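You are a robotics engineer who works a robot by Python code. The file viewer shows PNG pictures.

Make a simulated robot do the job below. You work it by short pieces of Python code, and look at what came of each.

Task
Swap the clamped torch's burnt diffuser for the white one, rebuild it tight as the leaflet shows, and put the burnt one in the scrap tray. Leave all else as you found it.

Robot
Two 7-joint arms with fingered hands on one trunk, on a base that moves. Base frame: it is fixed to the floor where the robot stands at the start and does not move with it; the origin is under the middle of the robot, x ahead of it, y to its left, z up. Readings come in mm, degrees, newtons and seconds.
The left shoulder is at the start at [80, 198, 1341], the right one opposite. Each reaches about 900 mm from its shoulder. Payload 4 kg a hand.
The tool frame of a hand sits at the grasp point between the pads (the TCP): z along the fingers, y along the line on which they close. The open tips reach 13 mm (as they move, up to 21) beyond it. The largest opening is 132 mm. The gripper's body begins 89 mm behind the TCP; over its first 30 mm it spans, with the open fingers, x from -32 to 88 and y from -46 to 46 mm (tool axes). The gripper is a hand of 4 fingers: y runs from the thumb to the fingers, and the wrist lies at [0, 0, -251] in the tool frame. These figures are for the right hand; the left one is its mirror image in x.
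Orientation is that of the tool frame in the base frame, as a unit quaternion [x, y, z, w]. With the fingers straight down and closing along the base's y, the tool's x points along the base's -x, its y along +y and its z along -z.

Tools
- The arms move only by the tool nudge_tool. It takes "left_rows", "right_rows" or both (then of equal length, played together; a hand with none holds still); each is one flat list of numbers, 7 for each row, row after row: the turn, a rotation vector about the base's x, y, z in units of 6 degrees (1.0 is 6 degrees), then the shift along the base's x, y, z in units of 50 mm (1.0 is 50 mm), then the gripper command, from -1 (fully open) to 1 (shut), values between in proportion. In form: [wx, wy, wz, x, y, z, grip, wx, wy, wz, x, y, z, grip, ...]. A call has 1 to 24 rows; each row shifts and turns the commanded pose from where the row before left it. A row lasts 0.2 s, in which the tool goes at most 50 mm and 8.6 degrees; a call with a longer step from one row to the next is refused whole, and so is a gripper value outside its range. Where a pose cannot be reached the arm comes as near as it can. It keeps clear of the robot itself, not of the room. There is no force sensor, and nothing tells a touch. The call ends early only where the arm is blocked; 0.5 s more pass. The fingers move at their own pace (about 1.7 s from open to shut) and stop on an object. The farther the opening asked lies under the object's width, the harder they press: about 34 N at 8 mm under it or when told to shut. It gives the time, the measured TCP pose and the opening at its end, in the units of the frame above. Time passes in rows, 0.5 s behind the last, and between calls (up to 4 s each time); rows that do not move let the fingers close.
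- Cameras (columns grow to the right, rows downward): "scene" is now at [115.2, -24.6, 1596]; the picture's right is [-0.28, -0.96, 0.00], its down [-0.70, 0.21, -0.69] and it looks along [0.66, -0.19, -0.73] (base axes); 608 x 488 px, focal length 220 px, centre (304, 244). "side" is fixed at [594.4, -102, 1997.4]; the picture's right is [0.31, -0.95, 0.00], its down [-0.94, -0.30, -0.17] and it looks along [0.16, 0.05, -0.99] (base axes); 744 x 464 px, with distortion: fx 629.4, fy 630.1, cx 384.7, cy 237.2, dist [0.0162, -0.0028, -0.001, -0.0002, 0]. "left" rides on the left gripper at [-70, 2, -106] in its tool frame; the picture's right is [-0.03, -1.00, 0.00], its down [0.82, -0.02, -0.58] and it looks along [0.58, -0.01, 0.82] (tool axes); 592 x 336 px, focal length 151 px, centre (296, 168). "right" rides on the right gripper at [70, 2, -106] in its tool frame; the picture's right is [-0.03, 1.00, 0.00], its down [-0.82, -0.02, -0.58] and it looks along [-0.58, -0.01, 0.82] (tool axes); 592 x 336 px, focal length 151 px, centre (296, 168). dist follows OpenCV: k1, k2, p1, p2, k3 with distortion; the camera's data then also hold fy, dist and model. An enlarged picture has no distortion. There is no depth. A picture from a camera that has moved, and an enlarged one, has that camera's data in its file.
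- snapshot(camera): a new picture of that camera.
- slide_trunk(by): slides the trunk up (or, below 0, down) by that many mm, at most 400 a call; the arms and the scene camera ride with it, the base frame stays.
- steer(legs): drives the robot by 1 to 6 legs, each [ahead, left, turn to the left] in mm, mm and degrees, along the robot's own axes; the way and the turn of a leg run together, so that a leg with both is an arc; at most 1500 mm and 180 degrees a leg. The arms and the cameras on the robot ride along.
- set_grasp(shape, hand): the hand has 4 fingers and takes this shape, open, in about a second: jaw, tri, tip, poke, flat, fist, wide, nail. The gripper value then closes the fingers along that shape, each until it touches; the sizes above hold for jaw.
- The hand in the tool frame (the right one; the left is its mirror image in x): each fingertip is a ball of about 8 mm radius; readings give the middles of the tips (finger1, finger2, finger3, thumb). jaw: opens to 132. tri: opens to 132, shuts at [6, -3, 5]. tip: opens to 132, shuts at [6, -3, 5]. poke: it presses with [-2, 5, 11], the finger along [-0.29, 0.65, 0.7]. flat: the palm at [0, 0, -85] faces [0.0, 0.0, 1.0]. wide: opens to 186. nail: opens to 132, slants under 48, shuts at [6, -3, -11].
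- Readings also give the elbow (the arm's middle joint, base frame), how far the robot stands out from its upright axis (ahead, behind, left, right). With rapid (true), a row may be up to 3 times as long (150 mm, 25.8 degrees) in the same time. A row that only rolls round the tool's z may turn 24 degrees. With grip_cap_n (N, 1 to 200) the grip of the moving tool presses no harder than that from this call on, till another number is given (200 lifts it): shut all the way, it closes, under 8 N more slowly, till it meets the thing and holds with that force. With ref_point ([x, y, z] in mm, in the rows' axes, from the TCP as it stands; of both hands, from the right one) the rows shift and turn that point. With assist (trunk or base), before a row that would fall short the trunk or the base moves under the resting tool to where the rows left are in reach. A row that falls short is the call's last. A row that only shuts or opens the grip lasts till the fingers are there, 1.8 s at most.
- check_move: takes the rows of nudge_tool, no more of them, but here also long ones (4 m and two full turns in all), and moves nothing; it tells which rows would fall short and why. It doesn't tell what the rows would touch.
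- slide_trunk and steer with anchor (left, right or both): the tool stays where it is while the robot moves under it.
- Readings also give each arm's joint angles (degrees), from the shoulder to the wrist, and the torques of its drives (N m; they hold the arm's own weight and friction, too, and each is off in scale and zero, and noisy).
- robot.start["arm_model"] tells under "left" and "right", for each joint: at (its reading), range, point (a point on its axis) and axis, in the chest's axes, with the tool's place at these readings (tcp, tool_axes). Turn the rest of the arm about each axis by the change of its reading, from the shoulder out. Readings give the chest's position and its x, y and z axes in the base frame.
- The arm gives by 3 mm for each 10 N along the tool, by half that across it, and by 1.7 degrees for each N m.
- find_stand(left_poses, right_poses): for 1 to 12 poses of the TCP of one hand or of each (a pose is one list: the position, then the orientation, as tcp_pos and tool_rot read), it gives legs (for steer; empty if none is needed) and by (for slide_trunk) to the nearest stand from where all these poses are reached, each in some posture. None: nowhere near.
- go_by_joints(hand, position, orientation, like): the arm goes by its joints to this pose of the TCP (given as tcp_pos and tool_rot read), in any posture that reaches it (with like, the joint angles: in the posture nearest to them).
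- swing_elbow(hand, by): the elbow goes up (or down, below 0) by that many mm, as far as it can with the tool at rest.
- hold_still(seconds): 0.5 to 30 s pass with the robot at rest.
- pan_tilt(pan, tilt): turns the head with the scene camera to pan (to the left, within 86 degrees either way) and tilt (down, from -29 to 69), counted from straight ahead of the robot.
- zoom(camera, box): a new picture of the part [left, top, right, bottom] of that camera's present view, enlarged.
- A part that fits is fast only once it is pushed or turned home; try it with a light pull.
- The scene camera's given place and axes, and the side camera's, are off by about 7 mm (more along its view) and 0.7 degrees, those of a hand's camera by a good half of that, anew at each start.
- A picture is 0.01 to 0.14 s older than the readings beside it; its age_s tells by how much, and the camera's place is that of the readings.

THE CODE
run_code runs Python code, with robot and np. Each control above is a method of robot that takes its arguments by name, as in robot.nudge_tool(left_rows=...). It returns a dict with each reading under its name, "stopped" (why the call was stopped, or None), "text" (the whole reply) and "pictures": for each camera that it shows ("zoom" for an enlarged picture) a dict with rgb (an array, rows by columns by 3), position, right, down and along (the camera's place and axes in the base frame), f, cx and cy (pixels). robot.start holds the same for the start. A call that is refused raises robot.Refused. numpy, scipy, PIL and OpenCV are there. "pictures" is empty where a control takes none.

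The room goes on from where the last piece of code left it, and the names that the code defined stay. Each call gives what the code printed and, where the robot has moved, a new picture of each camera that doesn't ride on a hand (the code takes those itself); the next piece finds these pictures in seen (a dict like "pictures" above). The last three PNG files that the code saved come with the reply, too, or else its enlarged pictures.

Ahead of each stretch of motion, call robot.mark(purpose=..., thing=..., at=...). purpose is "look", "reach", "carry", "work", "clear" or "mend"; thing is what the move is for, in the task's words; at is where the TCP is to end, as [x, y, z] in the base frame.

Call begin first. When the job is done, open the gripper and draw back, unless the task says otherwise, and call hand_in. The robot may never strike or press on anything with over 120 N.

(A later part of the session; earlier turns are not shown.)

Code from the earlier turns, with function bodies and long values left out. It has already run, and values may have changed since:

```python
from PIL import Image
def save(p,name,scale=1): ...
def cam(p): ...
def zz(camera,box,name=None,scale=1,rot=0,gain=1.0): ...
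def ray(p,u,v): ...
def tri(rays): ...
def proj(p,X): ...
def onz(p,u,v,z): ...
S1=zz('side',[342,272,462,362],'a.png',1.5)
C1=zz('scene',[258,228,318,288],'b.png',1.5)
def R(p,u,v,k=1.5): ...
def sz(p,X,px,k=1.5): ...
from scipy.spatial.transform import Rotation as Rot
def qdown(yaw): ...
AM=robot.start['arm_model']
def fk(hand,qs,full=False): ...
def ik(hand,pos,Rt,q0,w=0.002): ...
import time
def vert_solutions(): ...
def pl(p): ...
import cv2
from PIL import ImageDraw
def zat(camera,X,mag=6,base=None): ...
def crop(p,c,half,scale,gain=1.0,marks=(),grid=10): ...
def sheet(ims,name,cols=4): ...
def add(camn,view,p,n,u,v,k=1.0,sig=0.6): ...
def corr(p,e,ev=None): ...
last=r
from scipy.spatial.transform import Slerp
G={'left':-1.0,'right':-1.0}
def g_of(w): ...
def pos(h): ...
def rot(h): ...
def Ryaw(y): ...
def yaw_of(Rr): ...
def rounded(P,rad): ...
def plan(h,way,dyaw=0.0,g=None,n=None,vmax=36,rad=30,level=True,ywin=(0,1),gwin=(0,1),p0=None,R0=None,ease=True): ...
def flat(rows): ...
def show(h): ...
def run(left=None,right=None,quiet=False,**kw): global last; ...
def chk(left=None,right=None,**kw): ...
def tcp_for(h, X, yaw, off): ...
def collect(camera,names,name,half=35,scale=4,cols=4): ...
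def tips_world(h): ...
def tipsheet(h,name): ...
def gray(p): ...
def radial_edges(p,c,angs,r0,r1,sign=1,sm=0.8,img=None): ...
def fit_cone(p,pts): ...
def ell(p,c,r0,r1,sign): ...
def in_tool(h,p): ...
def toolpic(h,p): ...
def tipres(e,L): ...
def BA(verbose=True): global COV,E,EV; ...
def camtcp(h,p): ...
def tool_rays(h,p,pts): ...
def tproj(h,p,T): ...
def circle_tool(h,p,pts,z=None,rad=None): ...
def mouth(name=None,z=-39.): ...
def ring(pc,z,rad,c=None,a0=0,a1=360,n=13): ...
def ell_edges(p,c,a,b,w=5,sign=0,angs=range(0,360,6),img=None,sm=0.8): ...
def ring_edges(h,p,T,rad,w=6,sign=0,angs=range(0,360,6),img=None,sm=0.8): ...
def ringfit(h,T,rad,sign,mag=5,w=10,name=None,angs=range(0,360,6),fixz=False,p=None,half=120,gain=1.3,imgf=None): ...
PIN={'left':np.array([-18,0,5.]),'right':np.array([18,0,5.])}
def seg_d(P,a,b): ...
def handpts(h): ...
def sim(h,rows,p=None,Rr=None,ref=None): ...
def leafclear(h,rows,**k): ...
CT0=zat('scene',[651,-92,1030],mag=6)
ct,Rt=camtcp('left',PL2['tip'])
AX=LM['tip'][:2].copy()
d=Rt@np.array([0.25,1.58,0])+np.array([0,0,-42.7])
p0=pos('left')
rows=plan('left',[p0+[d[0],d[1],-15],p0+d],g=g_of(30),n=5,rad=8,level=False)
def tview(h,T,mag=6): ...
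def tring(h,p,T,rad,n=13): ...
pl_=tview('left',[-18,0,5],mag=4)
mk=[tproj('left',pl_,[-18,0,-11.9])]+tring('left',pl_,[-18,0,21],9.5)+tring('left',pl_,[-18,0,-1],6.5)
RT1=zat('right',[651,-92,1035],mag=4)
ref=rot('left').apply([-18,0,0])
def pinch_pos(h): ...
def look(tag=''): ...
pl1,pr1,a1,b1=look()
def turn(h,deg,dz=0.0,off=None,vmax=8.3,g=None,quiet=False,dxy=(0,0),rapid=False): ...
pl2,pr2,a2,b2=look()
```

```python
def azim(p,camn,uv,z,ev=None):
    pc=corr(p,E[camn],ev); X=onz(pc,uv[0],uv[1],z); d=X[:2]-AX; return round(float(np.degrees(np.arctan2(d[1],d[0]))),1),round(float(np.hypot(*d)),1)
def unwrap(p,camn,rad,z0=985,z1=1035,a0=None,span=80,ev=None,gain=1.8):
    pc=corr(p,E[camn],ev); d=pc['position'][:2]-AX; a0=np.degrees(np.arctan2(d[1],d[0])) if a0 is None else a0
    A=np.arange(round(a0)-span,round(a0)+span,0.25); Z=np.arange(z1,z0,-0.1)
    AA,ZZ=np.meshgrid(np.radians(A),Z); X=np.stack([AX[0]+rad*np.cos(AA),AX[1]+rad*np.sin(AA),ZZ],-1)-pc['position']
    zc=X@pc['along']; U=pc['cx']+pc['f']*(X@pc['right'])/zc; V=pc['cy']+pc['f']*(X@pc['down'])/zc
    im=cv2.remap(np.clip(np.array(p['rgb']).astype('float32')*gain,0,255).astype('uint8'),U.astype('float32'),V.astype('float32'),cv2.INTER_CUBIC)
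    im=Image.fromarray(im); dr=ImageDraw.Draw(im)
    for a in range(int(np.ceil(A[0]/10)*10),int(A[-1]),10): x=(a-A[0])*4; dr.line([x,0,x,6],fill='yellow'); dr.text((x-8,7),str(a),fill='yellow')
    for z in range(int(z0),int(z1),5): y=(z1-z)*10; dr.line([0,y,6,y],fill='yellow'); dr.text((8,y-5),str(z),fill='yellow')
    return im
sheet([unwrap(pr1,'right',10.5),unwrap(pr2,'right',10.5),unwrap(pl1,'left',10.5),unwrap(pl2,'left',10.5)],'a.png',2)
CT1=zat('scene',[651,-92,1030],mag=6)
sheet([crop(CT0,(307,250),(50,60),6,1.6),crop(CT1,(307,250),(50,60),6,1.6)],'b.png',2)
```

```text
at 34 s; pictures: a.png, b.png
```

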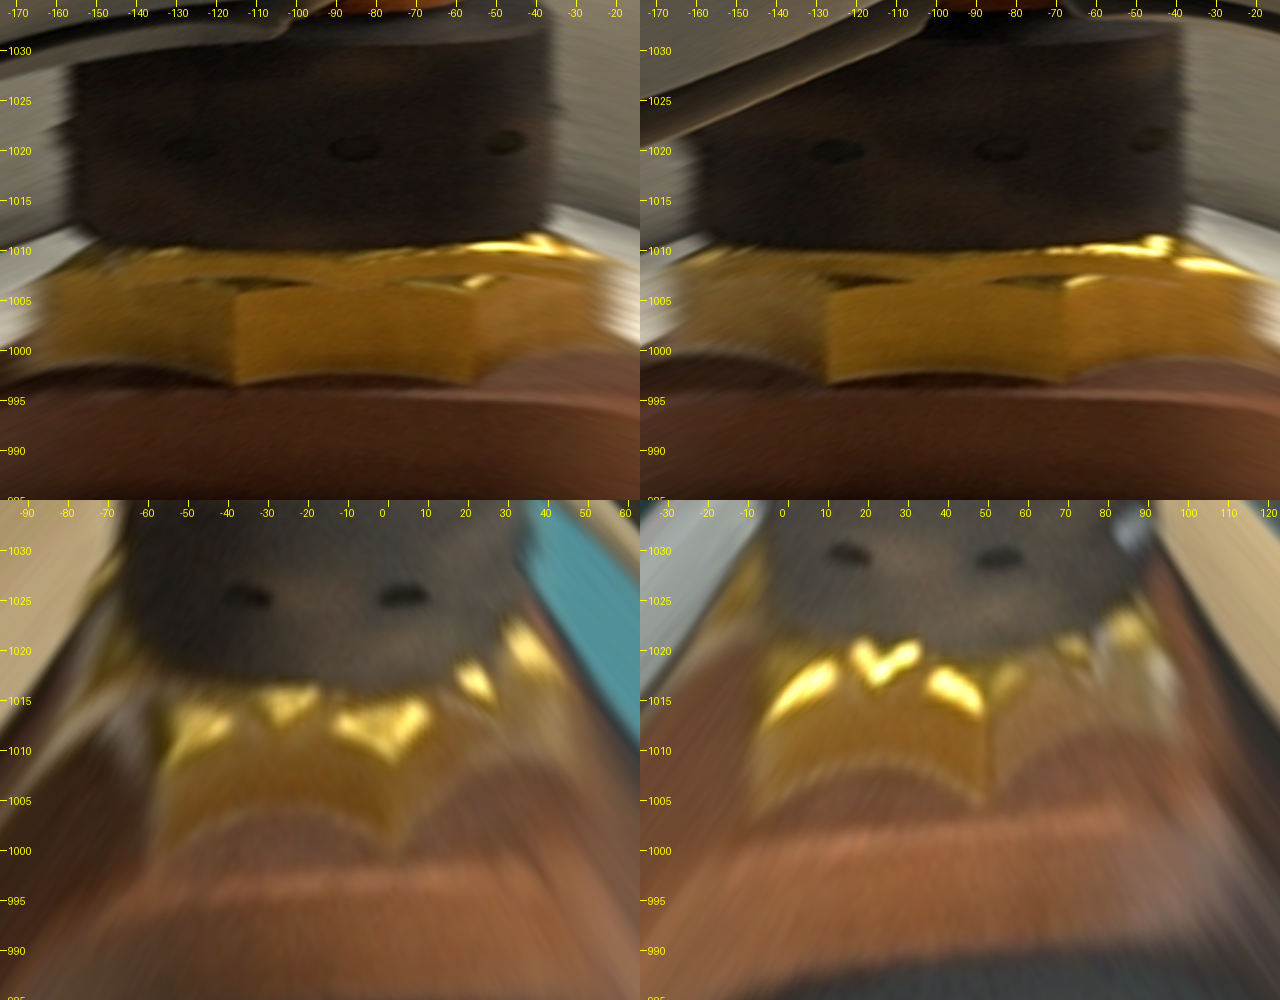

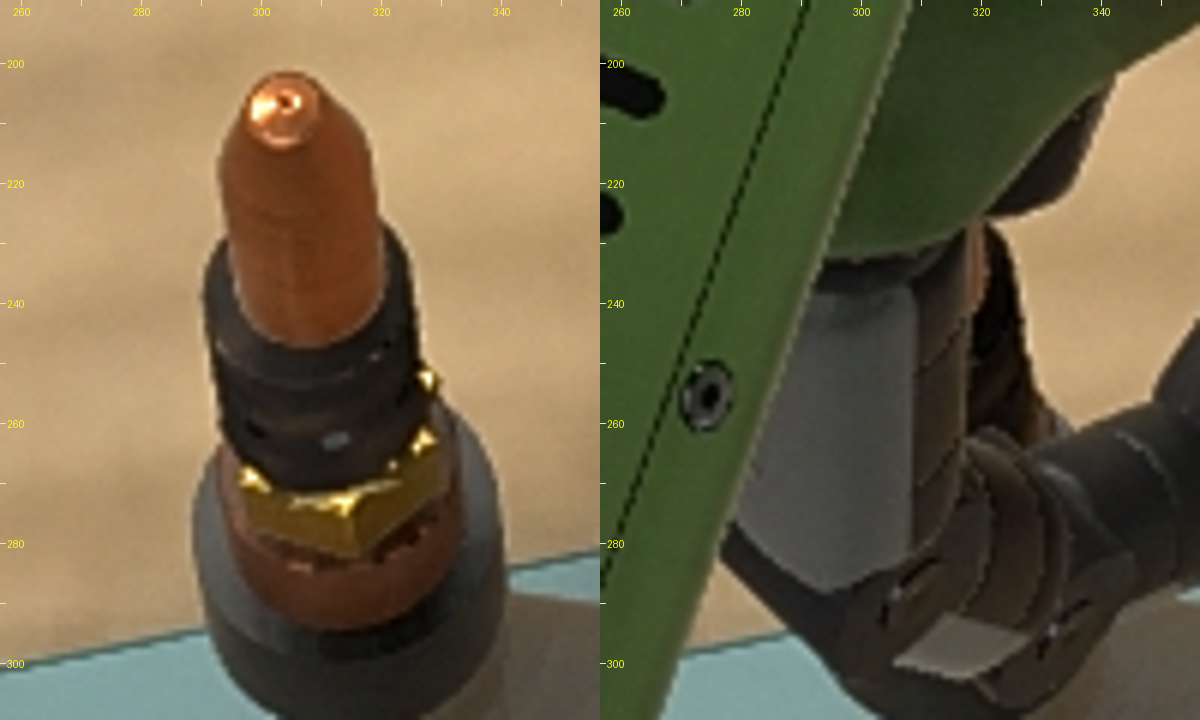

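```python
CH=np.array([190.5,-103.0,1426.0]); CHR=Rot.from_euler('z',8.1,degrees=True).as_matrix()
def Rhor(al,up=True,pitch=0):
    a=np.radians(al);b=np.radians(pitch); z=np.array([np.cos(a)*np.cos(b),np.sin(a)*np.cos(b),-np.sin(b)])
    x=np.array([np.cos(a)*np.sin(b),np.sin(a)*np.sin(b),np.cos(b)])*(1 if up else -1); return Rot.from_matrix(np.array([x,np.cross(z,x),z]).T)
def ikw(h,P,Rr,q0): 
    qq,e=ik(h,CHR.T@(np.array(P)-CH),CHR.T@Rr.as_matrix(),np.array(q0,float),w=0.01); _,_,J=fk(h,qq,True); return qq,e,(J@CHR.T+CH)
HEX=np.array([AX[0],AX[1],1002.5])
q0=last['right_joint angles']; print(q0, last['right_tcp_pos'])
for up in (True,False):
    for al in (75,52,30,10):
        Rr=Rhor(al,up); P=HEX-Rr.apply([18 if up else -18,0,5])
        qq=np.array(q0,float); S=Slerp([0,1],Rot.concatenate([rot('right'),Rr])); Ps=pos('right'); Pe=P-Rr.apply([0,0,70]); em=0
        for t in np.linspace(0.1,1,6):
            qq,e,J=ikw('right',Ps+(Pe-Ps)*t,S(t),qq); em=max(em,e)
        qq,e,J=ikw('right',P,Rr,qq)
        print(up,al,'ang',round(np.degrees((Rr*rot('right').inv()).magnitude())),'q',qq.round(0),'err',round(e,1),round(em,1),'j3',J[2].round(0),'elbow',J[3].round(0),'wrist',J[5].round(0))
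```

```text
[10.5, -20.7, 88.5, 45.4, 118.7, 149.4, 18.2] [702.4, -304.5, 1073.9]
True 75 ang 134 q [ 48. -27.  80.   2. 164. 164.  61.] err 206.0 151.6 j3 [ 237. -239. 1276.] elbow [ 357. -338. 1205.] wrist [ 535. -484. 1001.]
True 52 ang 149 q [107. -66.  14.  96. 161. 164.  51.] err 163.8 143.3 j3 [ 319. -136. 1358.] elbow [ 336.  -28. 1226.] wrist [ 307. -213.  982.]
True 30 ang 164 q [107. -51. -17. 113. 164. 164.  53.] err 128.7 135.4 j3 [ 315. -159. 1320.] elbow [ 337.  -19. 1224.] wrist [ 308. -209.  984.]
True 10 ang 179 q [107. -53. -12. 111. 164. 164.  53.] err 173.2 169.3 j3 [ 316. -154. 1326.] elbow [ 337.  -18. 1224.] wrist [ 308. -208.  984.]
False 75 ang 108 q [  39.   56.  -26.    2.  164.  164. -139.] err 209.8 158.8 j3 [ 414. -359. 1332.] elbow [ 513. -418. 1205.] wrist [ 626. -485.  927.]
False 52 ang 98 q [  7.  -8. -26. 106. 123. -62. 172.] err 13.5 109.6 j3 [ 272. -288. 1260.] elbow [ 208. -289. 1101.] wrist [ 487. -285.  973.]
False 30 ang 92 q [-16. -22. -12. 107. 164. -21. 116.] err 5.7 35.8 j3 [ 236. -314. 1271.] elbow [ 177. -341. 1112.] wrist [ 432. -226.  986.]
False 10 ang 90 q [-52. -17. -12. 109.  70.  61. 172.] err 27.6 11.2 j3 [ 270. -330. 1266.] elbow [ 245. -374. 1102.] wrist [ 393. -120. 1012.]
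at 34 s; pictures: none, as the robot has not moved
```

```python
def mkfk(hand):
    m=AM[hand]; A=np.array(m['axis'],float); A/=np.linalg.norm(A,axis=1)[:,None]; Pp=np.array(m['point'],float); at=np.array(m['at'])
    K=np.array([[[0,-a[2],a[1]],[a[2],0,-a[0]],[-a[1],a[0],0]] for a in A]); K2=K@K; tcp0=np.array(m['tcp']); R0=np.array(m['tool_axes']).T
    def f(q):
        d=np.radians(np.array(q)-at); Rm=np.eye(3); t=np.zeros(3); ax=[];pt=[]
        for i in range(7):
            ax.append(Rm@A[i]); pt.append(Rm@Pp[i]+t)
            Ri=np.eye(3)+np.sin(d[i])*K[i]+(1-np.cos(d[i]))*K2[i]
            t=t+Rm@(Pp[i]-Ri@Pp[i]); Rm=Rm@Ri
        return Rm@tcp0+t,Rm@R0,np.array(ax),np.array(pt)
    return f
FK={h:mkfk(h) for h in AM}
def ikf(h,P,Rr,q0,it=80):
    P=CHR.T@(np.array(P)-CH); Rt=CHR.T@Rr.as_matrix(); lo,hi=np.array(AM[h]['range'],float).T; q=np.clip(np.array(q0,float),lo,hi)
    for k in range(it):
        p,Rm,ax,pt=FK[h](q); e=np.r_[P-p,200*Rot.from_matrix(Rt@Rm.T).as_rotvec()]; en=np.linalg.norm(e)
        if en<0.05: break
        J=np.r_[np.cross(ax,p-pt).T,200*ax.T]; act=np.ones(7,bool)
        for _ in range(3):
            Ja=J*act; dq=np.degrees(Ja.T@np.linalg.solve(Ja@Ja.T+25*np.eye(6),e)); bad=((q>=hi)&(dq>0))|((q<=lo)&(dq<0))
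            if not bad.any(): break
            act&=~bad
        dq*=min(1,15/max(1e-9,np.abs(dq).max())); q=np.clip(q+dq,lo,hi)
    return q,en,pt@CHR.T+CH
rng=np.random.default_rng(0); lo,hi=np.array(AM['right']['range'],float).T
for up in (False,True):
  for be in (0,15):
    for al in (0,15,30,45,60,80):
        Rr=Rhor(al,up,be); P=HEX-Rr.apply([18 if up else -18,0,5]); sols={}
        for k in range(14):
            s=np.array([0,-20,30,80,rng.uniform(-150,150),rng.uniform(-120,120),rng.uniform(-150,150)])
            qq,e,J=ikf('right',P,Rr,s,50)
            if e<0.5:
                key=int(qq[5]>0); mg=np.minimum(qq-lo,hi-qq).min()
                if key not in sols or mg>sols[key][0]: sols[key]=(mg,qq,J)
        for key,(mg,qq,J) in sols.items(): print('up' if up else 'dn',be,al,qq.round(0),'m',round(mg),'j3',J[2].round(0),'el',J[3].round(0),'wr',J[5].round(0))
```

```text
dn 0 0 [-55. -43.  57.  50. -80. -78.  50.] m 23 j3 [ 243. -390. 1304.] el [ 278. -323. 1149.] wr [395. -92. 984.]
dn 0 0 [ -55.  -49.   81.   22.   50.   81. -164.] m 8 j3 [ 238. -400. 1316.] el [ 292. -293. 1193.] wr [395. -91. 985.]
dn 0 15 [ -42.  -31.   12.   92. -102.  -45.   41.] m 35 j3 [ 239. -355. 1283.] el [ 225. -372. 1113.] wr [ 403. -158.  984.]
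dn 0 15 [ -42.  -45.   41.   72.   48.   48. -156.] m 16 j3 [ 219. -379. 1308.] el [ 233. -362. 1138.] wr [ 403. -158.  985.]
dn 0 30 [-19. -36.  15.  91. -15.  23. -87.] m 30 j3 [ 207. -332. 1291.] el [ 184. -344. 1121.] wr [ 429. -220.  985.]
dn 0 45 [  3. -30.  12.  91. -84.  50. -39.] m 36 j3 [ 210. -294. 1281.] el [ 191. -296. 1111.] wr [ 470. -273.  984.]
dn 0 45 [  3. -52.  58.  55. 134. -56. 155.] m 14 j3 [ 163. -298. 1322.] el [ 218. -294. 1160.] wr [ 470. -273.  985.]
dn 0 60 [  15.  -23.   14.   83. -106.   80.  -39.] m 40 j3 [ 230. -280. 1272.] el [ 240. -281. 1100.] wr [ 523. -313.  984.]
dn 0 60 [ 15. -46.  84.  14. 130. -85. 164.] m 8 j3 [ 174. -273. 1310.] el [ 305. -289. 1200.] wr [ 523. -313.  985.]
dn 0 80 [  18.   -2.    1.   77.  125. -110. -158.] m 14 j3 [ 289. -286. 1259.] el [ 323. -292. 1090.] wr [ 606. -344.  985.]
dn 0 80 [  18.   -8.   15.   69. -126.  110.  -50.] m 38 j3 [ 271. -283. 1260.] el [ 325. -293. 1097.] wr [ 606. -344.  984.]
dn 15 0 [-54. -22.   3. 106.  85.  74. 154.] m 18 j3 [ 266. -343. 1270.] el [ 257. -360. 1100.] wr [ 399.  -92. 1052.]
dn 15 0 [-54. -30.  19.  97. -55. -73.  17.] m 36 j3 [ 256. -361. 1280.] el [ 258. -359. 1109.] wr [ 399.  -91. 1051.]
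dn 15 15 [-41. -33.   9. 109.  98.  41. 158.] m 14 j3 [ 235. -357. 1286.] el [ 212. -385. 1118.] wr [ 407. -157. 1052.]
dn 15 15 [-41. -32.   6. 110. -61. -41.  -1.] m 32 j3 [ 237. -355. 1284.] el [ 212. -385. 1116.] wr [ 407. -157. 1051.]
dn 15 30 [ -19.  -52.   39.   91. -133.    5.   40.] m 14 j3 [ 177. -348. 1323.] el [ 174. -349. 1152.] wr [ 433. -218. 1051.]
dn 15 30 [ -19.  -37.   10.  109.   22.  -10. -108.] m 29 j3 [ 205. -333. 1292.] el [ 167. -353. 1126.] wr [ 432. -217. 1052.]
dn 15 45 [   2.  -31.    6.  110.   85.  -46. -157.] m 15 j3 [ 210. -296. 1282.] el [ 173. -299. 1114.] wr [ 473. -270. 1052.]
dn 15 45 [   2.  -34.   12.  106. -119.   46.   -3.] m 32 j3 [ 203. -296. 1286.] el [ 174. -299. 1117.] wr [ 473. -270. 1051.]
dn 15 60 [  14.  -27.   16.   98. -127.   77.  -19.] m 37 j3 [ 220. -280. 1276.] el [ 224. -280. 1105.] wr [ 525. -310. 1051.]
dn 15 60 [  14.  -16.   -4.  109.   96.  -78. -153.] m 19 j3 [ 248. -283. 1265.] el [ 222. -280. 1095.] wr [ 525. -310. 1052.]
dn 15 80 [  18.  -32.   64.   45. -137.  104.  -46.] m 27 j3 [ 207. -272. 1284.] el [ 324. -292. 1160.] wr [ 607. -340. 1051.]
dn 15 80 [  18.  -11.   14.   85.  110. -108. -147.] m 25 j3 [ 263. -282. 1262.] el [ 307. -289. 1096.] wr [ 607. -340. 1052.]
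up 0 0 [ -55.  -36.   39.   66.  -78.  -77. -136.] m 30 j3 [ 250. -376. 1291.] el [ 271. -335. 1125.] wr [395. -91. 984.]
up 0 0 [-55. -25.  15.  84.  61.  76.  -4.] m 41 j3 [ 263. -351. 1274.] el [ 267. -345. 1102.] wr [395. -92. 985.]
up 0 15 [-42. -37.  23.  85.  53.  46.  19.] m 29 j3 [ 231. -365. 1292.] el [ 227. -370. 1120.] wr [ 403. -158.  985.]
up 0 15 [ -42.  -41.   31.   79. -105.  -47. -134.] m 25 j3 [ 225. -372. 1299.] el [ 229. -367. 1127.] wr [ 403. -158.  984.]
up 0 30 [-19. -35.  12.  93. -15.  23.  93.] m 31 j3 [ 210. -331. 1288.] el [ 183. -345. 1119.] wr [ 429. -219.  984.]
up 0 45 [  3. -32.  14.  89. 123. -51. -13.] m 34 j3 [ 207. -295. 1283.] el [ 191. -296. 1112.] wr [ 470. -273.  985.]
up 0 45 [  3. -47.  46.  67. -78.  53. 131.] m 19 j3 [ 174. -298. 1311.] el [ 207. -295. 1142.] wr [ 470. -273.  984.]
up 0 60 [ 15. -24.  17.  82. 119. -80.   6.] m 42 j3 [ 227. -279. 1273.] el [ 241. -281. 1102.] wr [ 523. -313.  985.]
up 0 60 [  15.  -25.   19.   80. -106.   80.  140.] m 32 j3 [ 223. -279. 1275.] el [ 241. -281. 1104.] wr [ 523. -313.  984.]
up 0 80 [  18.  -15.   30.   57.  125. -110.   18.] m 39 j3 [ 253. -280. 1264.] el [ 331. -294. 1111.] wr [ 606. -344.  985.]
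up 0 80 [  18.  -13.   25.   61. -126.  110.  128.] m 38 j3 [ 258. -281. 1263.] el [ 329. -293. 1106.] wr [ 606. -344.  984.]
up 15 0 [-54. -32.  23.  94.  84.  73. -23.] m 34 j3 [ 254. -366. 1284.] el [ 258. -358. 1112.] wr [ 399.  -92. 1051.]
up 15 0 [ -54.  -46.   51.   74.  -59.  -71. -156.] m 16 j3 [ 239. -394. 1310.] el [ 262. -350. 1146.] wr [ 399.  -91. 1051.]
up 15 15 [-41. -36.  14. 106.  97.  41. -21.] m 30 j3 [ 231. -362. 1290.] el [ 213. -384. 1121.] wr [ 407. -157. 1052.]
up 15 15 [ -41.  -65.   69.   65.  -83.  -38. -156.] m 1 j3 [ 196. -403. 1354.] el [ 229. -365. 1190.] wr [ 407. -157. 1051.]
up 15 30 [-19. -38.  13. 108.  23.  -9.  71.] m 28 j3 [ 202. -335. 1295.] el [ 167. -353. 1127.] wr [ 432. -217. 1051.]
up 15 30 [ -19.  -42.   20.  103. -157.    8. -118.] m 7 j3 [ 194. -339. 1302.] el [ 168. -352. 1133.] wr [ 433. -218. 1051.]
up 15 45 [   2.  -57.   57.   75. -106.   44.  163.] m 9 j3 [ 155. -301. 1335.] el [ 189. -298. 1167.] wr [ 472. -270. 1051.]
up 15 45 [  2. -44.  31.  94.  89. -45.  17.] m 22 j3 [ 179. -299. 1305.] el [ 178. -299. 1133.] wr [ 473. -270. 1052.]
up 15 60 [ 14. -26.  15.  98.  97. -78.  25.] m 40 j3 [ 221. -280. 1276.] el [ 224. -280. 1104.] wr [ 525. -310. 1052.]
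up 15 60 [  14.  -44.   50.   73. -123.   75.  154.] m 18 j3 [ 179. -276. 1306.] el [ 233. -281. 1143.] wr [ 525. -310. 1051.]
up 15 80 [  18.  -26.   48.   60. -138.  106.  138.] m 26 j3 [ 221. -275. 1276.] el [ 315. -291. 1133.] wr [ 607. -340. 1051.]
up 15 80 [  18.  -20.   32.   73.  109. -107.   30.] m 46 j3 [ 239. -278. 1268.] el [ 310. -290. 1112.] wr [ 607. -340. 1052.]
at 34 s; pictures: none, as the robot has not moved
```

```python
def wall_y(x): return -445.2+(x-507)*(41.5/622)
def hand_cloud(h,w=40):
    s=1 if h=='right' else -1; P=[]
    for x in(-18,18):
        for sg in(-1,1):
            for (y0,z0),(y1,z1) in [((w/2+8,5),(62,-40)),((62,-40),(45,-90))]:
                for t in np.linspace(0,1,5): P.append([x,sg*(y0+(y1-y0)*t),z0+(z1-z0)*t,12 if z1<-50 or t>0.2 else 9])
    P+=[[0,0,-125,50],[0,25,-115,35],[0,-25,-115,35],[0,0,-180,45],[0,0,-251,62],[s*70,0,-106,20],[s*45,0,-130,20],[-s*50,0,-165,30]]
    return np.array(P,float)
def cloud_w(h,P,Rm,w=40):
    C=hand_cloud(h,w); return np.c_[P+C[:,:3]@Rm.T,C[:,3]]
LC=cloud_w('left',pos('left'),rot('left').as_matrix(),10)
TORCH=np.array([[AX[0],AX[1],z,r] for z,r in [(1058,6),(1045,7),(1030,10),(1015,10),(1000,12),(980,15),(965,12)]]+[[652,-115,947,12],[653,-138,928,12],[653,-138,895,40],[790,-171,925,16],[790,-171,890,16]])
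def cd(A,B): return (np.linalg.norm(A[:,None,:3]-B[None,:,:3],axis=2)-A[:,None,3]-B[None,:,3]).min()
def jpath(qa,qb,n=12,w=40):
    for t in np.linspace(0,1,n+1):
        q_=np.array(qa)+(np.array(qb)-np.array(qa))*t; p,Rm,ax,pt=FK['right'](q_); p=CHR@p+CH; Rm=CHR@Rm; pt=pt@CHR.T+CH
        C=cloud_w('right',p,Rm,w); arm=np.array([[*(pt[i]+(pt[j]-pt[i])*s_),r_] for i,j,r_ in[(2,3,60),(3,4,55),(4,5,50)] for s_ in np.linspace(0,1,4)]); A=np.r_[C,arm]
        print('%.2f'%t,'tcp',p.round(0),'z',Rm[:,2].round(2),'wall',round((A[:,1]-A[:,3]-wall_y(A[:,0])).min()),'low',round((A[:,2]-A[:,3]).min()),'torch',round(cd(A,TORCH)),'left',round(cd(A,LC)))
AL=52.0; RH=Rhor(AL,True,0); PH=HEX-RH.apply([18,0,5]); PPRE=PH-RH.apply([0,0,55])
qpre,e,J=ikf('right',PPRE,RH,[3,-32,14,89,123,-60,-5]); print(PPRE,qpre.round(1),e)
qh,e,J=ikf('right',PH,RH,qpre); print(PH,qh.round(1),e)
jpath(last['right_joint angles'],qpre); print(); jpath(qpre,qh,3)
```

```text
[ 613.98194858 -138.74169591  984.5       ] [ 24.9 -32.6  14.8  89.6 120.7 -82.8   4.5] 0.008292423787854834
[647.84332972 -95.40110446 984.5       ] [  9.9 -28.3  14.7  86.8 119.6 -65.1  -2.7] 0.0015699397721111094
0.00 tcp [ 699. -304. 1076.] z [ 0.  0. -1.] wall 53 low 1062 torch 148 left 64
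0.08 tcp [ 717. -374. 1047.] z [ 0.09 -0.24 -0.97] wall -7 low 1025 torch 181 left 95
0.17 tcp [ 740. -432. 1033.] z [ 0.21 -0.44 -0.87] wall -52 low 1005 torch 201 left 101
0.25 tcp [ 765. -473. 1031.] z [ 0.35 -0.58 -0.74] wall -84 low 997 torch 217 left 109
0.33 tcp [ 791. -495. 1037.] z [ 0.51 -0.64 -0.58] wall -101 low 995 torch 204 left 116
0.42 tcp [ 814. -495. 1045.] z [ 0.67 -0.62 -0.41] wall -97 low 992 torch 196 left 112
0.50 tcp [ 830. -474. 1052.] z [ 0.81 -0.52 -0.26] wall -85 low 992 torch 192 left 112
0.58 tcp [ 835. -435. 1056.] z [ 0.93 -0.35 -0.13] wall -56 low 992 torch 183 left 119
0.67 tcp [ 826. -382. 1053.] z [ 0.99 -0.14 -0.04] wall -21 low 988 torch 158 left 131
0.75 tcp [ 799. -319. 1043.] z [0.99 0.11 0.02] wall 29 low 965 torch 132 left 108
0.83 tcp [ 754. -254. 1028.] z [0.93 0.36 0.04] wall 37 low 943 torch 90 left 50
0.92 tcp [ 692. -192. 1007.] z [0.8  0.6  0.03] wall 43 low 923 torch 45 left 20
1.00 tcp [ 614. -139.  985.] z [ 0.62  0.79 -0.  ] wall 50 low 905 torch 22 left 31

0.00 tcp [ 614. -139.  985.] z [ 0.62  0.79 -0.  ] wall 50 low 905 torch 22 left 31
0.33 tcp [ 626. -126.  985.] z [0.62 0.79 0.  ] wall 62 low 905 torch 10 left 25
0.67 tcp [ 638. -112.  985.] z [0.62 0.79 0.  ] wall 75 low 905 torch 4 left 24
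1.00 tcp [648. -95. 985.] z [ 0.62  0.79 -0.  ] wall 91 low 905 torch 6 left 28
at 34 s; pictures: none, as the robot has not moved
```

```python
qa=np.array(last['right_joint angles'],float)
def pstats(qa,qb,n=8,w=40):
    out=[];Ps=[]
    for t in np.linspace(0,1,n+1):
        q_=qa+(qb-qa)*t; p,Rm,ax,pt=FK['right'](q_); p=CHR@p+CH; Rm=CHR@Rm; pt=pt@CHR.T+CH; Ps.append(p)
        C=cloud_w('right',p,Rm,w); arm=np.array([[*(pt[i]+(pt[j]-pt[i])*s_),r_] for i,j,r_ in[(2,3,60),(3,4,55),(4,5,50)] for s_ in (0,1)]); A=np.r_[C,arm]
        out.append([(A[:,1]-A[:,3]-wall_y(A[:,0])).min(),(A[:,2]-A[:,3]).min()-895,cd(A,TORCH),cd(A,LC)])
    return np.array(out),np.array(Ps)
def cost(qm):
    s1,P1=pstats(qa,qm,6); s2,P2=pstats(qm,qpre,10)
    S=np.r_[s1[1:],s2[1:-1]]; pen=(np.clip(np.array([48,15,35,32])-S,0,None)**2).sum()
    L=np.linalg.norm(np.diff(np.r_[P1,P2],axis=0),axis=1).sum()
    return pen+L+0.5*(np.abs(qm-qa).sum()+np.abs(qpre-qm).sum())+20*max(0,min(P2[0,2],P2[-1,2])-25-P2[:,2].min())+20*max(0,min(P1[0,2],P1[-1,2])-25-P1[:,2].min())
from scipy.optimize import minimize
b=[(lo[i]+4,hi[i]-4) for i in range(7)]; b[5]=(25,120)
s=minimize(cost,[5,-35,45,70,158,60,10],bounds=b,method='Powell',options={'maxfev':1500,'xtol':0.5}); qm=s.x; print(qm.round(1),s.fun)
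jpath(qa,qm,6); print(); jpath(qm,qpre,10)
```

```text
[  0.7  -4.2  34.4  69.5 -52.4  66.4  15.4] 70316.73338348811
0.00 tcp [ 699. -304. 1076.] z [ 0.  0. -1.] wall 53 low 1062 torch 148 left 64
0.17 tcp [ 704. -445. 1094.] z [-0.01 -0.6  -0.8 ] wall -51 low 1063 torch 227 left 80
0.33 tcp [ 698. -523. 1196.] z [-0.05 -0.96 -0.27] wall -113 low 1132 torch 204 left 71
0.50 tcp [ 700. -502. 1325.] z [-0.05 -0.93  0.37] wall -96 low 1118 torch 182 left 65
0.67 tcp [ 717. -391. 1416.] z [ 0.03 -0.53  0.85] wall -2 low 1097 torch 157 left 56
0.83 tcp [ 751. -237. 1422.] z [0.17 0.03 0.98] wall 111 low 1077 torch 134 left 22
1.00 tcp [ 793. -103. 1343.] z [0.36 0.52 0.77] wall 111 low 1058 torch 109 left 18

0.00 tcp [ 793. -103. 1343.] z [0.36 0.52 0.77] wall 111 low 1058 torch 109 left 18
0.10 tcp [ 838. -175. 1309.] z [0.61 0.31 0.73] wall 112 low 1045 torch 111 left 27
0.20 tcp [ 869. -242. 1249.] z [0.81 0.11 0.58] wall 91 low 1033 torch 118 left 36
0.30 tcp [ 881. -293. 1169.] z [ 0.94 -0.02  0.34] wall 65 low 1021 torch 129 left 52
0.40 tcp [ 872. -318. 1082.] z [ 0.99 -0.07  0.07] wall 49 low 1002 torch 126 left 72
0.50 tcp [ 844. -316. 1002.] z [ 0.98 -0.01 -0.18] wall 44 low 939 torch 75 left 95
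0.60 tcp [ 804. -289.  942.] z [ 0.93  0.13 -0.35] wall 57 low 895 torch 47 left 96
0.70 tcp [ 757. -247.  911.] z [ 0.85  0.33 -0.42] wall 52 low 873 torch 29 left 84
0.80 tcp [ 708. -201.  912.] z [ 0.76  0.53 -0.37] wall 49 low 879 torch -9 left 72
0.90 tcp [ 660. -162.  939.] z [ 0.69  0.69 -0.22] wall 48 low 896 torch -22 left 69
1.00 tcp [ 614. -139.  985.] z [ 0.62  0.79 -0.  ] wall 50 low 905 torch 22 left 31
at 34 s; pictures: none, as the robot has not moved
```

```python
best=None; t0=time.time()
lb=np.array([-15,-60,0,30,150,40,-10]); ub=np.array([15,-5,90,110,161,125,40])
for k in range(350):
    x=rng.uniform(lb,ub); c=cost(x)
    if best is None or c<best[0]: best=(c,x)
sg=(ub-lb)*0.15
for k in range(500):
    x=np.clip(best[1]+rng.normal(size=7)*sg*(1-k/600),lb,ub); c=cost(x)
    if c<best[0]: best=(c,x)
qm=best[1]; print(qm.round(1),best[0],time.time()-t0)
jpath(qa,qm,6); print(); jpath(qm,qpre,10)
```

```text
[ -3.9  -5.5  69.5  30.  150.   73.2  17.4] 1547.2861007035444 12.474588871002197
0.00 tcp [ 699. -304. 1076.] z [ 0.  0. -1.] wall 53 low 1062 torch 148 left 64
0.17 tcp [ 723. -306. 1056.] z [ 0.05 -0.08 -1.  ] wall 51 low 1039 torch 147 left 68
0.33 tcp [ 753. -301. 1038.] z [ 0.13 -0.13 -0.98] wall 58 low 1018 torch 122 left 63
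0.50 tcp [ 785. -288. 1023.] z [ 0.23 -0.15 -0.96] wall 73 low 1000 torch 96 left 50
0.67 tcp [ 819. -266. 1010.] z [ 0.33 -0.14 -0.93] wall 98 low 985 torch 72 left 36
0.83 tcp [ 851. -237. 1000.] z [ 0.44 -0.1  -0.89] wall 110 low 972 torch 56 left 23
1.00 tcp [ 881. -201.  994.] z [ 0.55 -0.04 -0.84] wall 110 low 963 torch 44 left 10

0.00 tcp [ 881. -201.  994.] z [ 0.55 -0.04 -0.84] wall 110 low 963 torch 44 left 10
0.10 tcp [ 908. -248.  994.] z [ 0.7  -0.12 -0.7 ] wall 102 low 959 torch 58 left 23
0.20 tcp [ 922. -282. 1002.] z [ 0.83 -0.16 -0.54] wall 70 low 958 torch 89 left 33
0.30 tcp [ 923. -303. 1014.] z [ 0.92 -0.15 -0.37] wall 50 low 957 torch 105 left 35
0.40 tcp [ 912. -308. 1027.] z [ 0.97 -0.09 -0.21] wall 43 low 961 torch 98 left 49
0.50 tcp [ 888. -299. 1037.] z [ 1.    0.01 -0.07] wall 50 low 967 torch 101 left 72
0.60 tcp [ 853. -278. 1040.] z [0.99 0.15 0.03] wall 61 low 969 torch 101 left 97
0.70 tcp [ 808. -248. 1036.] z [0.95 0.31 0.08] wall 52 low 950 torch 90 left 72
0.80 tcp [ 752. -212. 1025.] z [0.87 0.49 0.1 ] wall 48 low 932 torch 69 left 27
0.90 tcp [ 687. -174. 1007.] z [0.76 0.65 0.06] wall 47 low 917 torch 32 left 11
1.00 tcp [ 614. -139.  985.] z [ 0.62  0.79 -0.  ] wall 50 low 905 torch 22 left 31
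at 34 s; pictures: none, as the robot has not moved
```

```python
pS=corr(S1,E['side'],EV['s']); pC=corr(C1,E['scene'],EV['c0'])
for a_,b_ in [((768,291),(555,348)),((716,512),(605,455)),((490,458),(457,492))]: print('block',tri([R(pS,*a_),R(pC,*b_)])[0].round(0))
from scipy.interpolate import PchipInterpolator
def pose_rows(h,keys,g1=None,vlin=32,vang=8.0,p0=None,R0=None,mk=None):
    # keys: list of parameter vectors; mk(vec)->(pos,Rot); first key must be the present pose
    keys=np.array(keys,float); ps=[mk(k) for k in keys]
    seg=[max(np.linalg.norm(ps[i+1][0]-ps[i][0])/vlin,np.degrees((ps[i+1][1]*ps[i][1].inv()).magnitude())/vang) for i in range(len(ps)-1)]
    s=np.r_[0,np.cumsum(seg)]; f=PchipInterpolator(s,keys); u=np.linspace(0,s[-1],400); D=[mk(k) for k in f(u)]
    c=np.r_[0,np.cumsum([max(np.linalg.norm(D[i+1][0]-D[i][0])/vlin,np.degrees((D[i+1][1]*D[i][1].inv()).magnitude())/vang) for i in range(len(D)-1)])]
    n=int(np.ceil(c[-1]+2)); w=np.ones(n); w[0]=w[-1]=0.3; w[1]=w[-2]=0.7; cc=np.r_[0,np.cumsum(w)]/w.sum()*c[-1]
    Q=[mk(k) for k in f(np.interp(cc,c,u))]; g0=G[h]; g1=g0 if g1 is None else g1
    return [list(np.degrees((Q[i][1]*Q[i-1][1].inv()).as_rotvec())/6)+list((Q[i][0]-Q[i-1][0])/50)+[g0+(g1-g0)*min(1,2*i/n)] for i in range(1,n+1)]
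mkdn=lambda k:(np.array(k[:3]),Rhor(k[3],False,k[4]))
RH=Rhor(AL,False,0); PH=HEX-RH.apply([-18,0,5]); PPRE=PH-RH.apply([0,0,45]); print(PH,PPRE)
p0=pos('right'); y0=yaw_of(rot('right')); print(np.degrees((Rhor(y0,False,90)*rot('right').inv()).magnitude()))
KEYS=[[*p0,y0,90],[712,-310,1060,-12,55],[718,-308,1035,-15,15],[690,-225,1003,15,0],[622,-152,987,44,0],[*PPRE,AL,0]]
rows=pose_rows('right',KEYS,g1=g_of(50),mk=mkdn); print(len(rows))
TORCH2=np.r_[TORCH[:9],[[x,y,900,14] for x in(638,652,666) for y in(-125,-139,-153)],TORCH[10:],[[x,y,880,12] for x in(685,720,755) for y in(-282,-330,-378)]]
def report(rows,w=50):
    qq=np.array(last['right_joint angles'],float)
    for i,(p,Rr) in enumerate(sim('right',rows)):
        qq,e,pt=ikf('right',p,Rr,qq); C=cloud_w('right',p,Rr.as_matrix(),w)
        arm=np.array([[*(pt[a]+(pt[b]-pt[a])*s_),r_] for a,b,r_ in[(2,3,60),(3,4,55),(4,5,50)] for s_ in (0,.5,1)]); A=np.r_[C,arm]
        print(i+1,p.round(0),qq.round(0),'e %.1f'%e,'wall',round((A[:,1]-A[:,3]-wall_y(A[:,0])).min()),'low',round((A[:,2]-A[:,3]).min()),'things',round(cd(A,TORCH2)),'left',round(cd(A,LC)))
report(rows); chk(right=rows[:24])
```

```text
block [ 681. -154.  903.]
block [ 630. -157.  906.]
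block [ 626. -107.  910.]
[647.84332972 -95.40110446 984.5       ] [ 620.13856333 -130.86158837  984.5       ]
0.1619836685782093
22
1 [ 703. -305. 1073.] [ 11. -21.  86.  49. 120. 148.  21.] e 0.0 wall 52 low 1059 things 148 left 64
2 [ 704. -306. 1072.] [ 11. -24.  83.  57. 124. 144.  27.] e 0.0 wall 52 low 1056 things 147 left 64
3 [ 706. -307. 1070.] [ 11. -27.  77.  69. 128. 137.  37.] e 0.0 wall 50 low 1052 things 146 left 63
4 [ 708. -309. 1068.] [ 10. -30.  71.  79. 133. 129.  46.] e 0.0 wall 49 low 1048 things 144 left 62
5 [ 710. -310. 1065.] [  9. -33.  65.  89. 136. 119.  56.] e 0.0 wall 50 low 1043 things 142 left 62
6 [ 711. -310. 1061.] [  7. -35.  59.  97. 139. 108.  66.] e 0.0 wall 51 low 1038 things 139 left 61
7 [ 713. -310. 1058.] [  5. -38.  52. 103. 142.  95.  75.] e 0.0 wall 53 low 1033 things 137 left 60
8 [ 714. -310. 1054.] [  3. -40.  45. 108. 143.  81.  85.] e 0.0 wall 55 low 1028 things 135 left 56
9 [ 716. -310. 1050.] [  1. -41.  39. 110. 141.  67.  96.] e 0.0 wall 57 low 1023 things 131 left 59
10 [ 717. -309. 1045.] [ -1. -41.  33. 111. 136.  54. 109.] e 0.0 wall 60 low 1011 things 126 left 57
11 [ 718. -309. 1039.] [ -3. -39.  26. 110. 125.  43. 126.] e 0.0 wall 62 low 989 things 120 left 57
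12 [ 717. -304. 1031.] [ -5. -35.  17. 109. 107.  34. 148.] e 0.0 wall 66 low 965 things 102 left 58
13 [ 713. -288. 1023.] [ -3. -32.   8. 110.  92.  22. 169.] e 0.0 wall 78 low 947 things 90 left 53
14 [ 707. -269. 1016.] [  0. -20. -19. 124.  94.  10. 172.] e 13.3 wall 92 low 933 things 77 left 47
15 [ 700. -249. 1010.] [  5. -24. -12. 114. 164. -13. 112.] e 1.7 wall 108 low 922 things 60 left 40
16 [ 692. -228. 1004.] [  9. -23. -13. 112. 139. -23. 140.] e 0.0 wall 99 low 914 things 48 left 33
17 [ 677. -209.  999.] [ 13. -23. -13. 111. 127. -35. 158.] e 0.0 wall 87 low 909 things 39 left 30
18 [ 654. -190.  994.] [ 18. -24. -14. 111. 122. -49. 167.] e 0.0 wall 76 low 904 things 32 left 27
19 [ 632. -171.  990.] [ 21. -17. -26. 115. 122. -61. 172.] e 2.8 wall 67 low 900 things 30 left 26
20 [ 622. -151.  987.] [ 20. -16. -26. 112. 124. -67. 172.] e 11.5 wall 61 low 897 things 32 left 30
21 [ 620. -137.  985.] [ 18. -14. -26. 109. 125. -70. 172.] e 17.6 wall 58 low 895 things 22 left 28
22 [ 620. -131.  984.] [ 17. -13. -26. 108. 125. -71. 172.] e 20.2 wall 57 low 895 things 17 left 28
right hand would fall short: row 14, 15, 16, 17, 18, 19, 21, 22 (row 14: joint 7 at its end (1 is at the shoulder); short by 17.0 mm and 6.0 degrees; another posture of the arm reaches the last pose; with assist the robot looks for a place from which the rows are in reach)
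right fingertips at the last pose, as now bent (base frame): [[600.0, -109.0, 967.0], [600.0, -109.0, 1003.0], [644.0, -143.0, 1003.0], [644.0, -143.0, 967.0]]
at 34 s; pictures: scene, side
```

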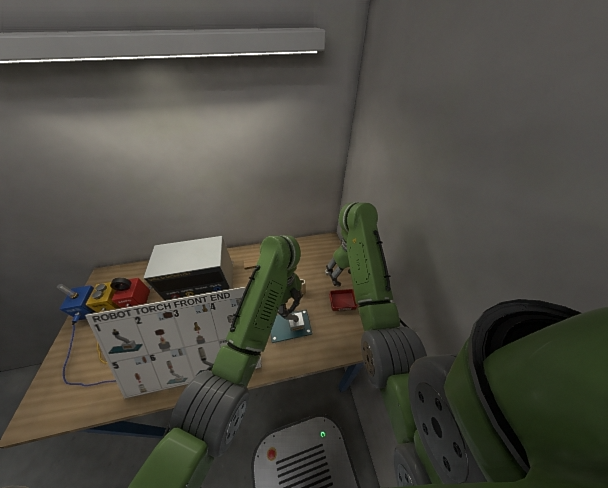

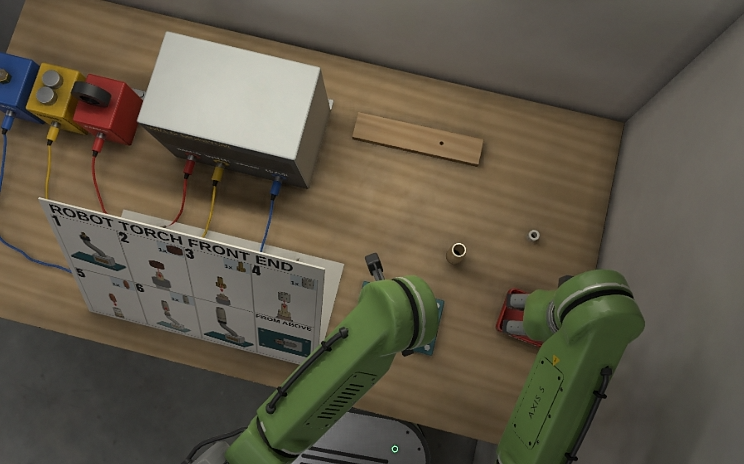

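```python
mkr=lambda k:(np.array(k[:3]),Rhor(k[3],False,k[4])*Rot.from_euler('z',k[5],degrees=True))
RH=Rhor(AL,True,0); PH=HEX-RH.apply([18,0,5]); PPRE=PH-RH.apply([0,0,45]); print(PH,PPRE)
KEYS=[[*p0,y0,90,0],[715,-310,1045,-12,55,-55],[722,-312,1005,-17,10,-130],[700,-235,992,10,-2,-172],[626,-156,985,43,0,-180],[*PPRE,AL,0,-180]]
rows=pose_rows('right',KEYS,g1=g_of(50),mk=mkr,vang=10.5); print(len(rows))
report(rows); chk(right=rows[:24],rapid=True)
```

```text
[647.84332972 -95.40110446 984.5       ] [ 620.13856333 -130.86158837  984.5       ]
25
1 [ 703. -305. 1072.] [ 11. -21.  86.  49. 122. 146.  19.] e 0.0 wall 51 low 1057 things 148 left 65
2 [ 706. -306. 1068.] [ 11. -26.  83.  59. 127. 139.  19.] e 0.0 wall 50 low 1050 things 148 left 66
3 [ 709. -307. 1061.] [ 11. -31.  78.  70. 134. 128.  20.] e 0.0 wall 49 low 1040 things 144 left 64
4 [ 711. -309. 1055.] [ 10. -36.  73.  79. 139. 117.  20.] e 0.0 wall 50 low 1029 things 137 left 62
5 [ 714. -309. 1050.] [  8. -39.  69.  86. 142. 106.  20.] e 0.0 wall 53 low 1019 things 127 left 64
6 [ 715. -310. 1045.] [  7. -43.  65.  91. 143.  95.  19.] e 0.0 wall 58 low 1010 things 119 left 60
7 [ 716. -310. 1040.] [  5. -45.  61.  94. 144.  84.  17.] e 0.0 wall 65 low 1002 things 113 left 54
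8 [ 717. -311. 1035.] [  3. -47.  57.  97. 144.  74.  16.] e 0.0 wall 64 low 995 things 105 left 52
9 [ 719. -311. 1030.] [  1. -48.  53.  98. 142.  63.  17.] e 0.0 wall 63 low 988 things 97 left 48
10 [ 720. -311. 1024.] [ -1. -48.  49.  98. 137.  54.  19.] e 0.0 wall 63 low 980 things 89 left 48
11 [ 720. -312. 1020.] [ -2. -47.  45.  97. 128.  46.  23.] e 0.0 wall 65 low 967 things 77 left 52
12 [ 721. -312. 1015.] [ -4. -46.  40.  96. 117.  40.  28.] e 0.0 wall 69 low 956 things 68 left 59
13 [ 722. -312. 1010.] [ -5. -43.  35.  94. 104.  37.  34.] e 0.0 wall 74 low 948 things 61 left 68
14 [ 722. -312. 1006.] [ -6. -40.  30.  93.  91.  36.  38.] e 0.0 wall 74 low 943 things 54 left 71
15 [ 721. -309. 1003.] [ -6. -38.  26.  92.  80.  35.  40.] e 0.0 wall 70 low 941 things 51 left 73
16 [ 719. -300. 1000.] [ -6. -36.  22.  92.  69.  32.  43.] e 0.0 wall 73 low 942 things 52 left 75
17 [ 716. -286.  998.] [ -4. -34.  17.  93.  54.  28.  51.] e 0.0 wall 80 low 929 things 54 left 65
18 [ 711. -269.  996.] [ -2. -32.  10.  95.  32.  23.  66.] e 0.0 wall 91 low 918 things 57 left 56
19 [ 705. -248.  993.] [  2. -29.   4.  97.  -2.  22.  92.] e 0.0 wall 107 low 909 things 53 left 47
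20 [ 693. -224.  991.] [  7. -30.   5.  97. -41.  28. 121.] e 0.0 wall 102 low 905 things 38 left 37
21 [ 670. -204.  988.] [ 14. -33.   7.  96. -67.  41. 135.] e 0.0 wall 86 low 905 things 30 left 36
22 [ 646. -183.  987.] [ 20. -34.   8.  97. -84.  55. 139.] e 0.0 wall 73 low 905 things 26 left 30
23 [ 627. -159.  985.] [ 23. -33.   8.  96. -97.  69. 139.] e 0.0 wall 62 low 905 things 29 left 30
24 [ 622. -140.  985.] [  23.  -30.    8.   94. -103.   76.  139.] e 0.0 wall 58 low 904 things 22 left 29
25 [ 620. -131.  984.] [  22.  -29.    9.   93. -105.   79.  139.] e 0.0 wall 58 low 904 things 17 left 28
right hand would fall short: row 21, 22, 23, 24 (row 21: the arm would meet the robot's body; short by 27.0 mm and 8.0 degrees; another posture of the arm reaches the last pose; with assist the robot looks for a place from which the rows are in reach)
right fingertips at the last pose, as now bent (base frame): [[645.0, -153.0, 1003.0], [645.0, -153.0, 967.0], [602.0, -116.0, 966.0], [603.0, -116.0, 1002.0]]
at 34 s; pictures: scene, side
```

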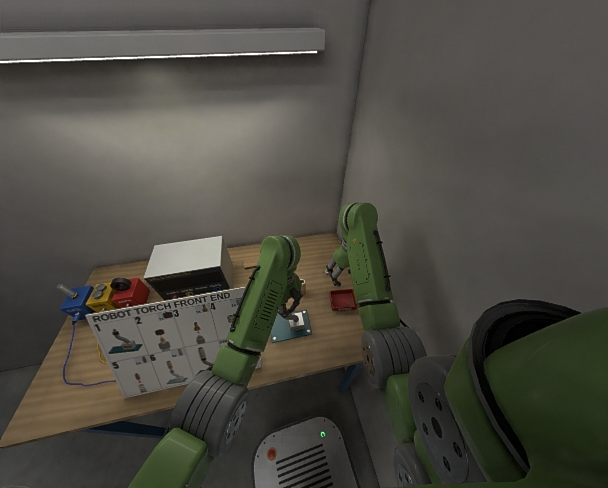

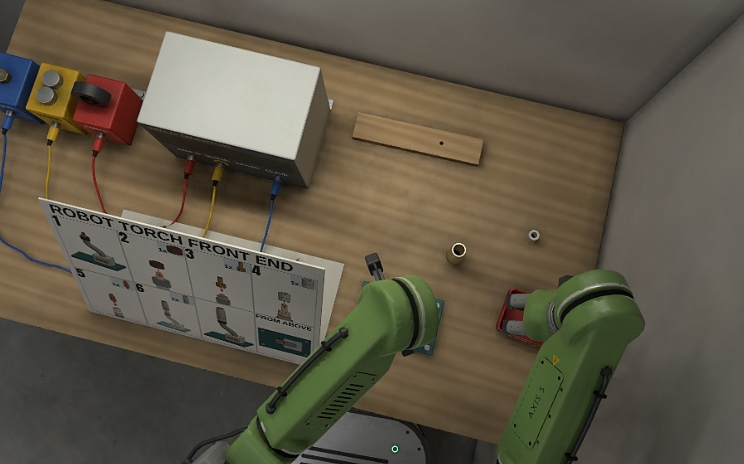

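```python
r=robot.check_move(right_rows=flat(rows[:20])); print({k:v for k,v in r.items() if k!='pictures'})
def tryk(K,vang=12,label=''):
    rows=pose_rows('right',K,g1=g_of(50),mk=mkr,vang=vang,vlin=40)
    t=robot.check_move(right_rows=flat(rows[:24]))['text'].split('\n')[0]; print(label,len(rows),t[:230]); return rows
for al in (30,40,52,65,75):
    Rr=Rhor(al,True,0); ph=HEX-Rr.apply([18,0,5]); pp=ph-Rr.apply([0,0,45]); pq=ph-Rhor(al-8,True,0).apply([0,0,80])
    K=[[*p0,y0,90,0],[715,-310,1045,-12,55,-55],[722,-312,1005,-17,10,-130],[715,-235,992,10,-2,-172],[*pq,al-8,0,-180],[*ph,al,0,-180]]
    tryk(K,vang=14,label=str(al))
```

```text
{'stopped': None, 'text': 'every row is in reach\nright fingertips at the last pose, as now bent (base frame): [[703.0, -251.0, 1006.0], [703.0, -247.0, 970.0], [689.0, -193.0, 976.0], [689.0, -197.0, 1012.0]]', 'every row is in reach': '', 'right fingertips at the last pose, as now bent (base frame)': [[703.0, -251.0, 1006.0], [703.0, -247.0, 970.0], [689.0, -193.0, 976.0], [689.0, -197.0, 1012.0]]}
30 23 every row is in reach
40 22 every row is in reach
52 22 right hand would fall short: row 16, 17, 18, 19, 20, 21, 22 (row 16: the arm would meet the robot's body; short by 21.0 mm and 6.0 degrees; another posture of the arm reaches the last pose; with assist the robot looks for a place 
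65 22 every row is in reach
75 22 every row is in reach
at 34 s; pictures: scene, side
```

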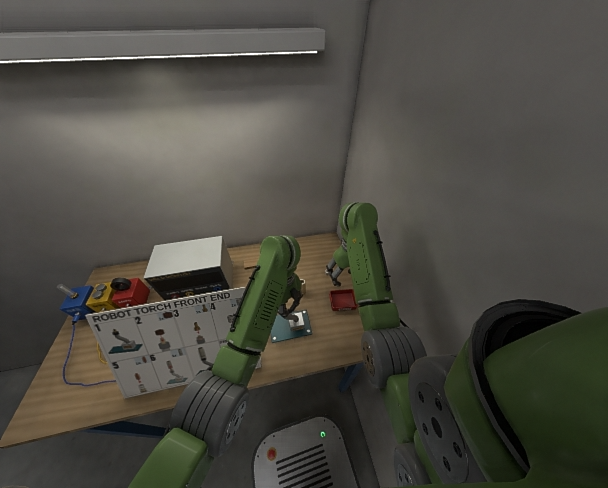

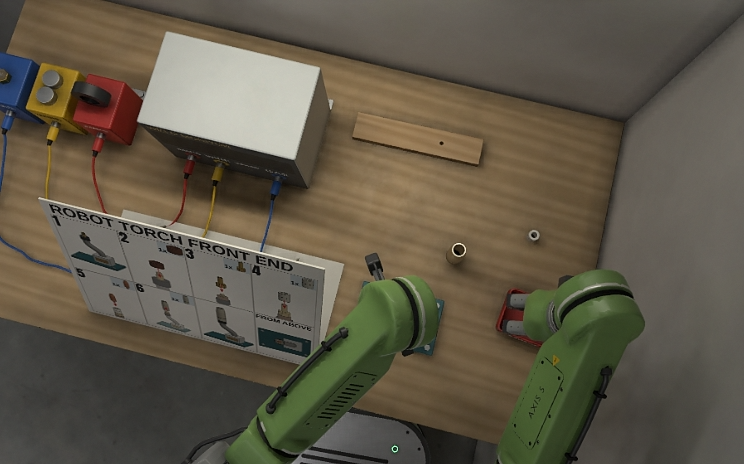

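```python
for dx in (0,25,50):
  for bu in (-2,-10):
    for al in (52,58):
        Rr=Rhor(al,True,0); ph=HEX-Rr.apply([18,0,5]); pp=ph-Rr.apply([0,0,45]); pq=ph-Rhor(al-7,True,0).apply([0,0,85])+[dx*0.4,0,0]
        K=[[*p0,y0,90,0],[715+dx*.6,-310,1045,-12,55,-55],[722+dx,-312,1010,-17,8,-130],[708+dx,-240,1002,12,bu,-172],[*pq,al-7,0,-180],[*pp,al,0,-180]]
        tryk(K,vang=12,label=str((dx,bu,al)))
```

```text
(0, -2, 52) 23 right hand would fall short: row 18, 19, 20, 21, 22, 23 (row 18: the arm would meet the robot's body; short by 38.0 mm and 11.0 degrees; another posture of the arm reaches the last pose; with assist the robot looks for a place fro
(0, -2, 58) 23 right hand would fall short: row 18, 19, 20, 21, 22, 23 (row 18: the arm would meet the robot's body; short by 30.0 mm and 11.0 degrees; another posture of the arm reaches the last pose; with assist the robot looks for a place fro
(0, -10, 52) 23 right hand would fall short: row 19, 20, 21, 22 (row 19: the arm would meet the robot's body; short by 38.0 mm and 8.0 degrees; another posture of the arm reaches the last pose; with assist the robot looks for a place from which t
(0, -10, 58) 23 right hand would fall short: row 19, 20, 21 (row 19: the arm would meet the robot's body; short by 20.0 mm and 5.0 degrees; another posture of the arm reaches the last pose; with assist the robot looks for a place from which the r
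(25, -2, 52) 23 right hand would fall short: row 19, 20, 21, 22 (row 19: the arm would meet the robot's body; short by 29.0 mm and 5.0 degrees; another posture of the arm reaches the last pose; with assist the robot looks for a place from which t
(25, -2, 58) 23 right hand would fall short: row 20, 21 (row 20: the arm would meet the robot's body; short by 40.0 mm and 8.0 degrees; another posture of the arm reaches the last pose; with assist the robot looks for a place from which the rows 
(25, -10, 52) 23 right hand would fall short: row 19, 20, 21, 22, 23 (row 19: the arm would meet the robot's body; short by 19.0 mm and 3.0 degrees; another posture of the arm reaches the last pose; with assist the robot looks for a place from whi
(25, -10, 58) 23 right hand would fall short: row 20, 21 (row 20: the arm would meet the robot's body; short by 8.0 mm and 2.0 degrees; another posture of the arm reaches the last pose; with assist the robot looks for a place from which the rows a
(50, -2, 52) 24 right hand would fall short: row 20, 21, 22, 23, 24 (row 20: the arm would meet the robot's body; short by 18.0 mm and 3.0 degrees; another posture of the arm reaches the last pose; with assist the robot looks for a place from whi
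(50, -2, 58) 24 every row is in reach
(50, -10, 52) 24 right hand would fall short: row 21, 22, 23 (row 21: the arm would meet the robot's body; short by 27.0 mm and 5.0 degrees; another posture of the arm reaches the last pose; with assist the robot looks for a place from which the r
(50, -10, 58) 24 every row is in reach
at 34 s; pictures: scene, side
```

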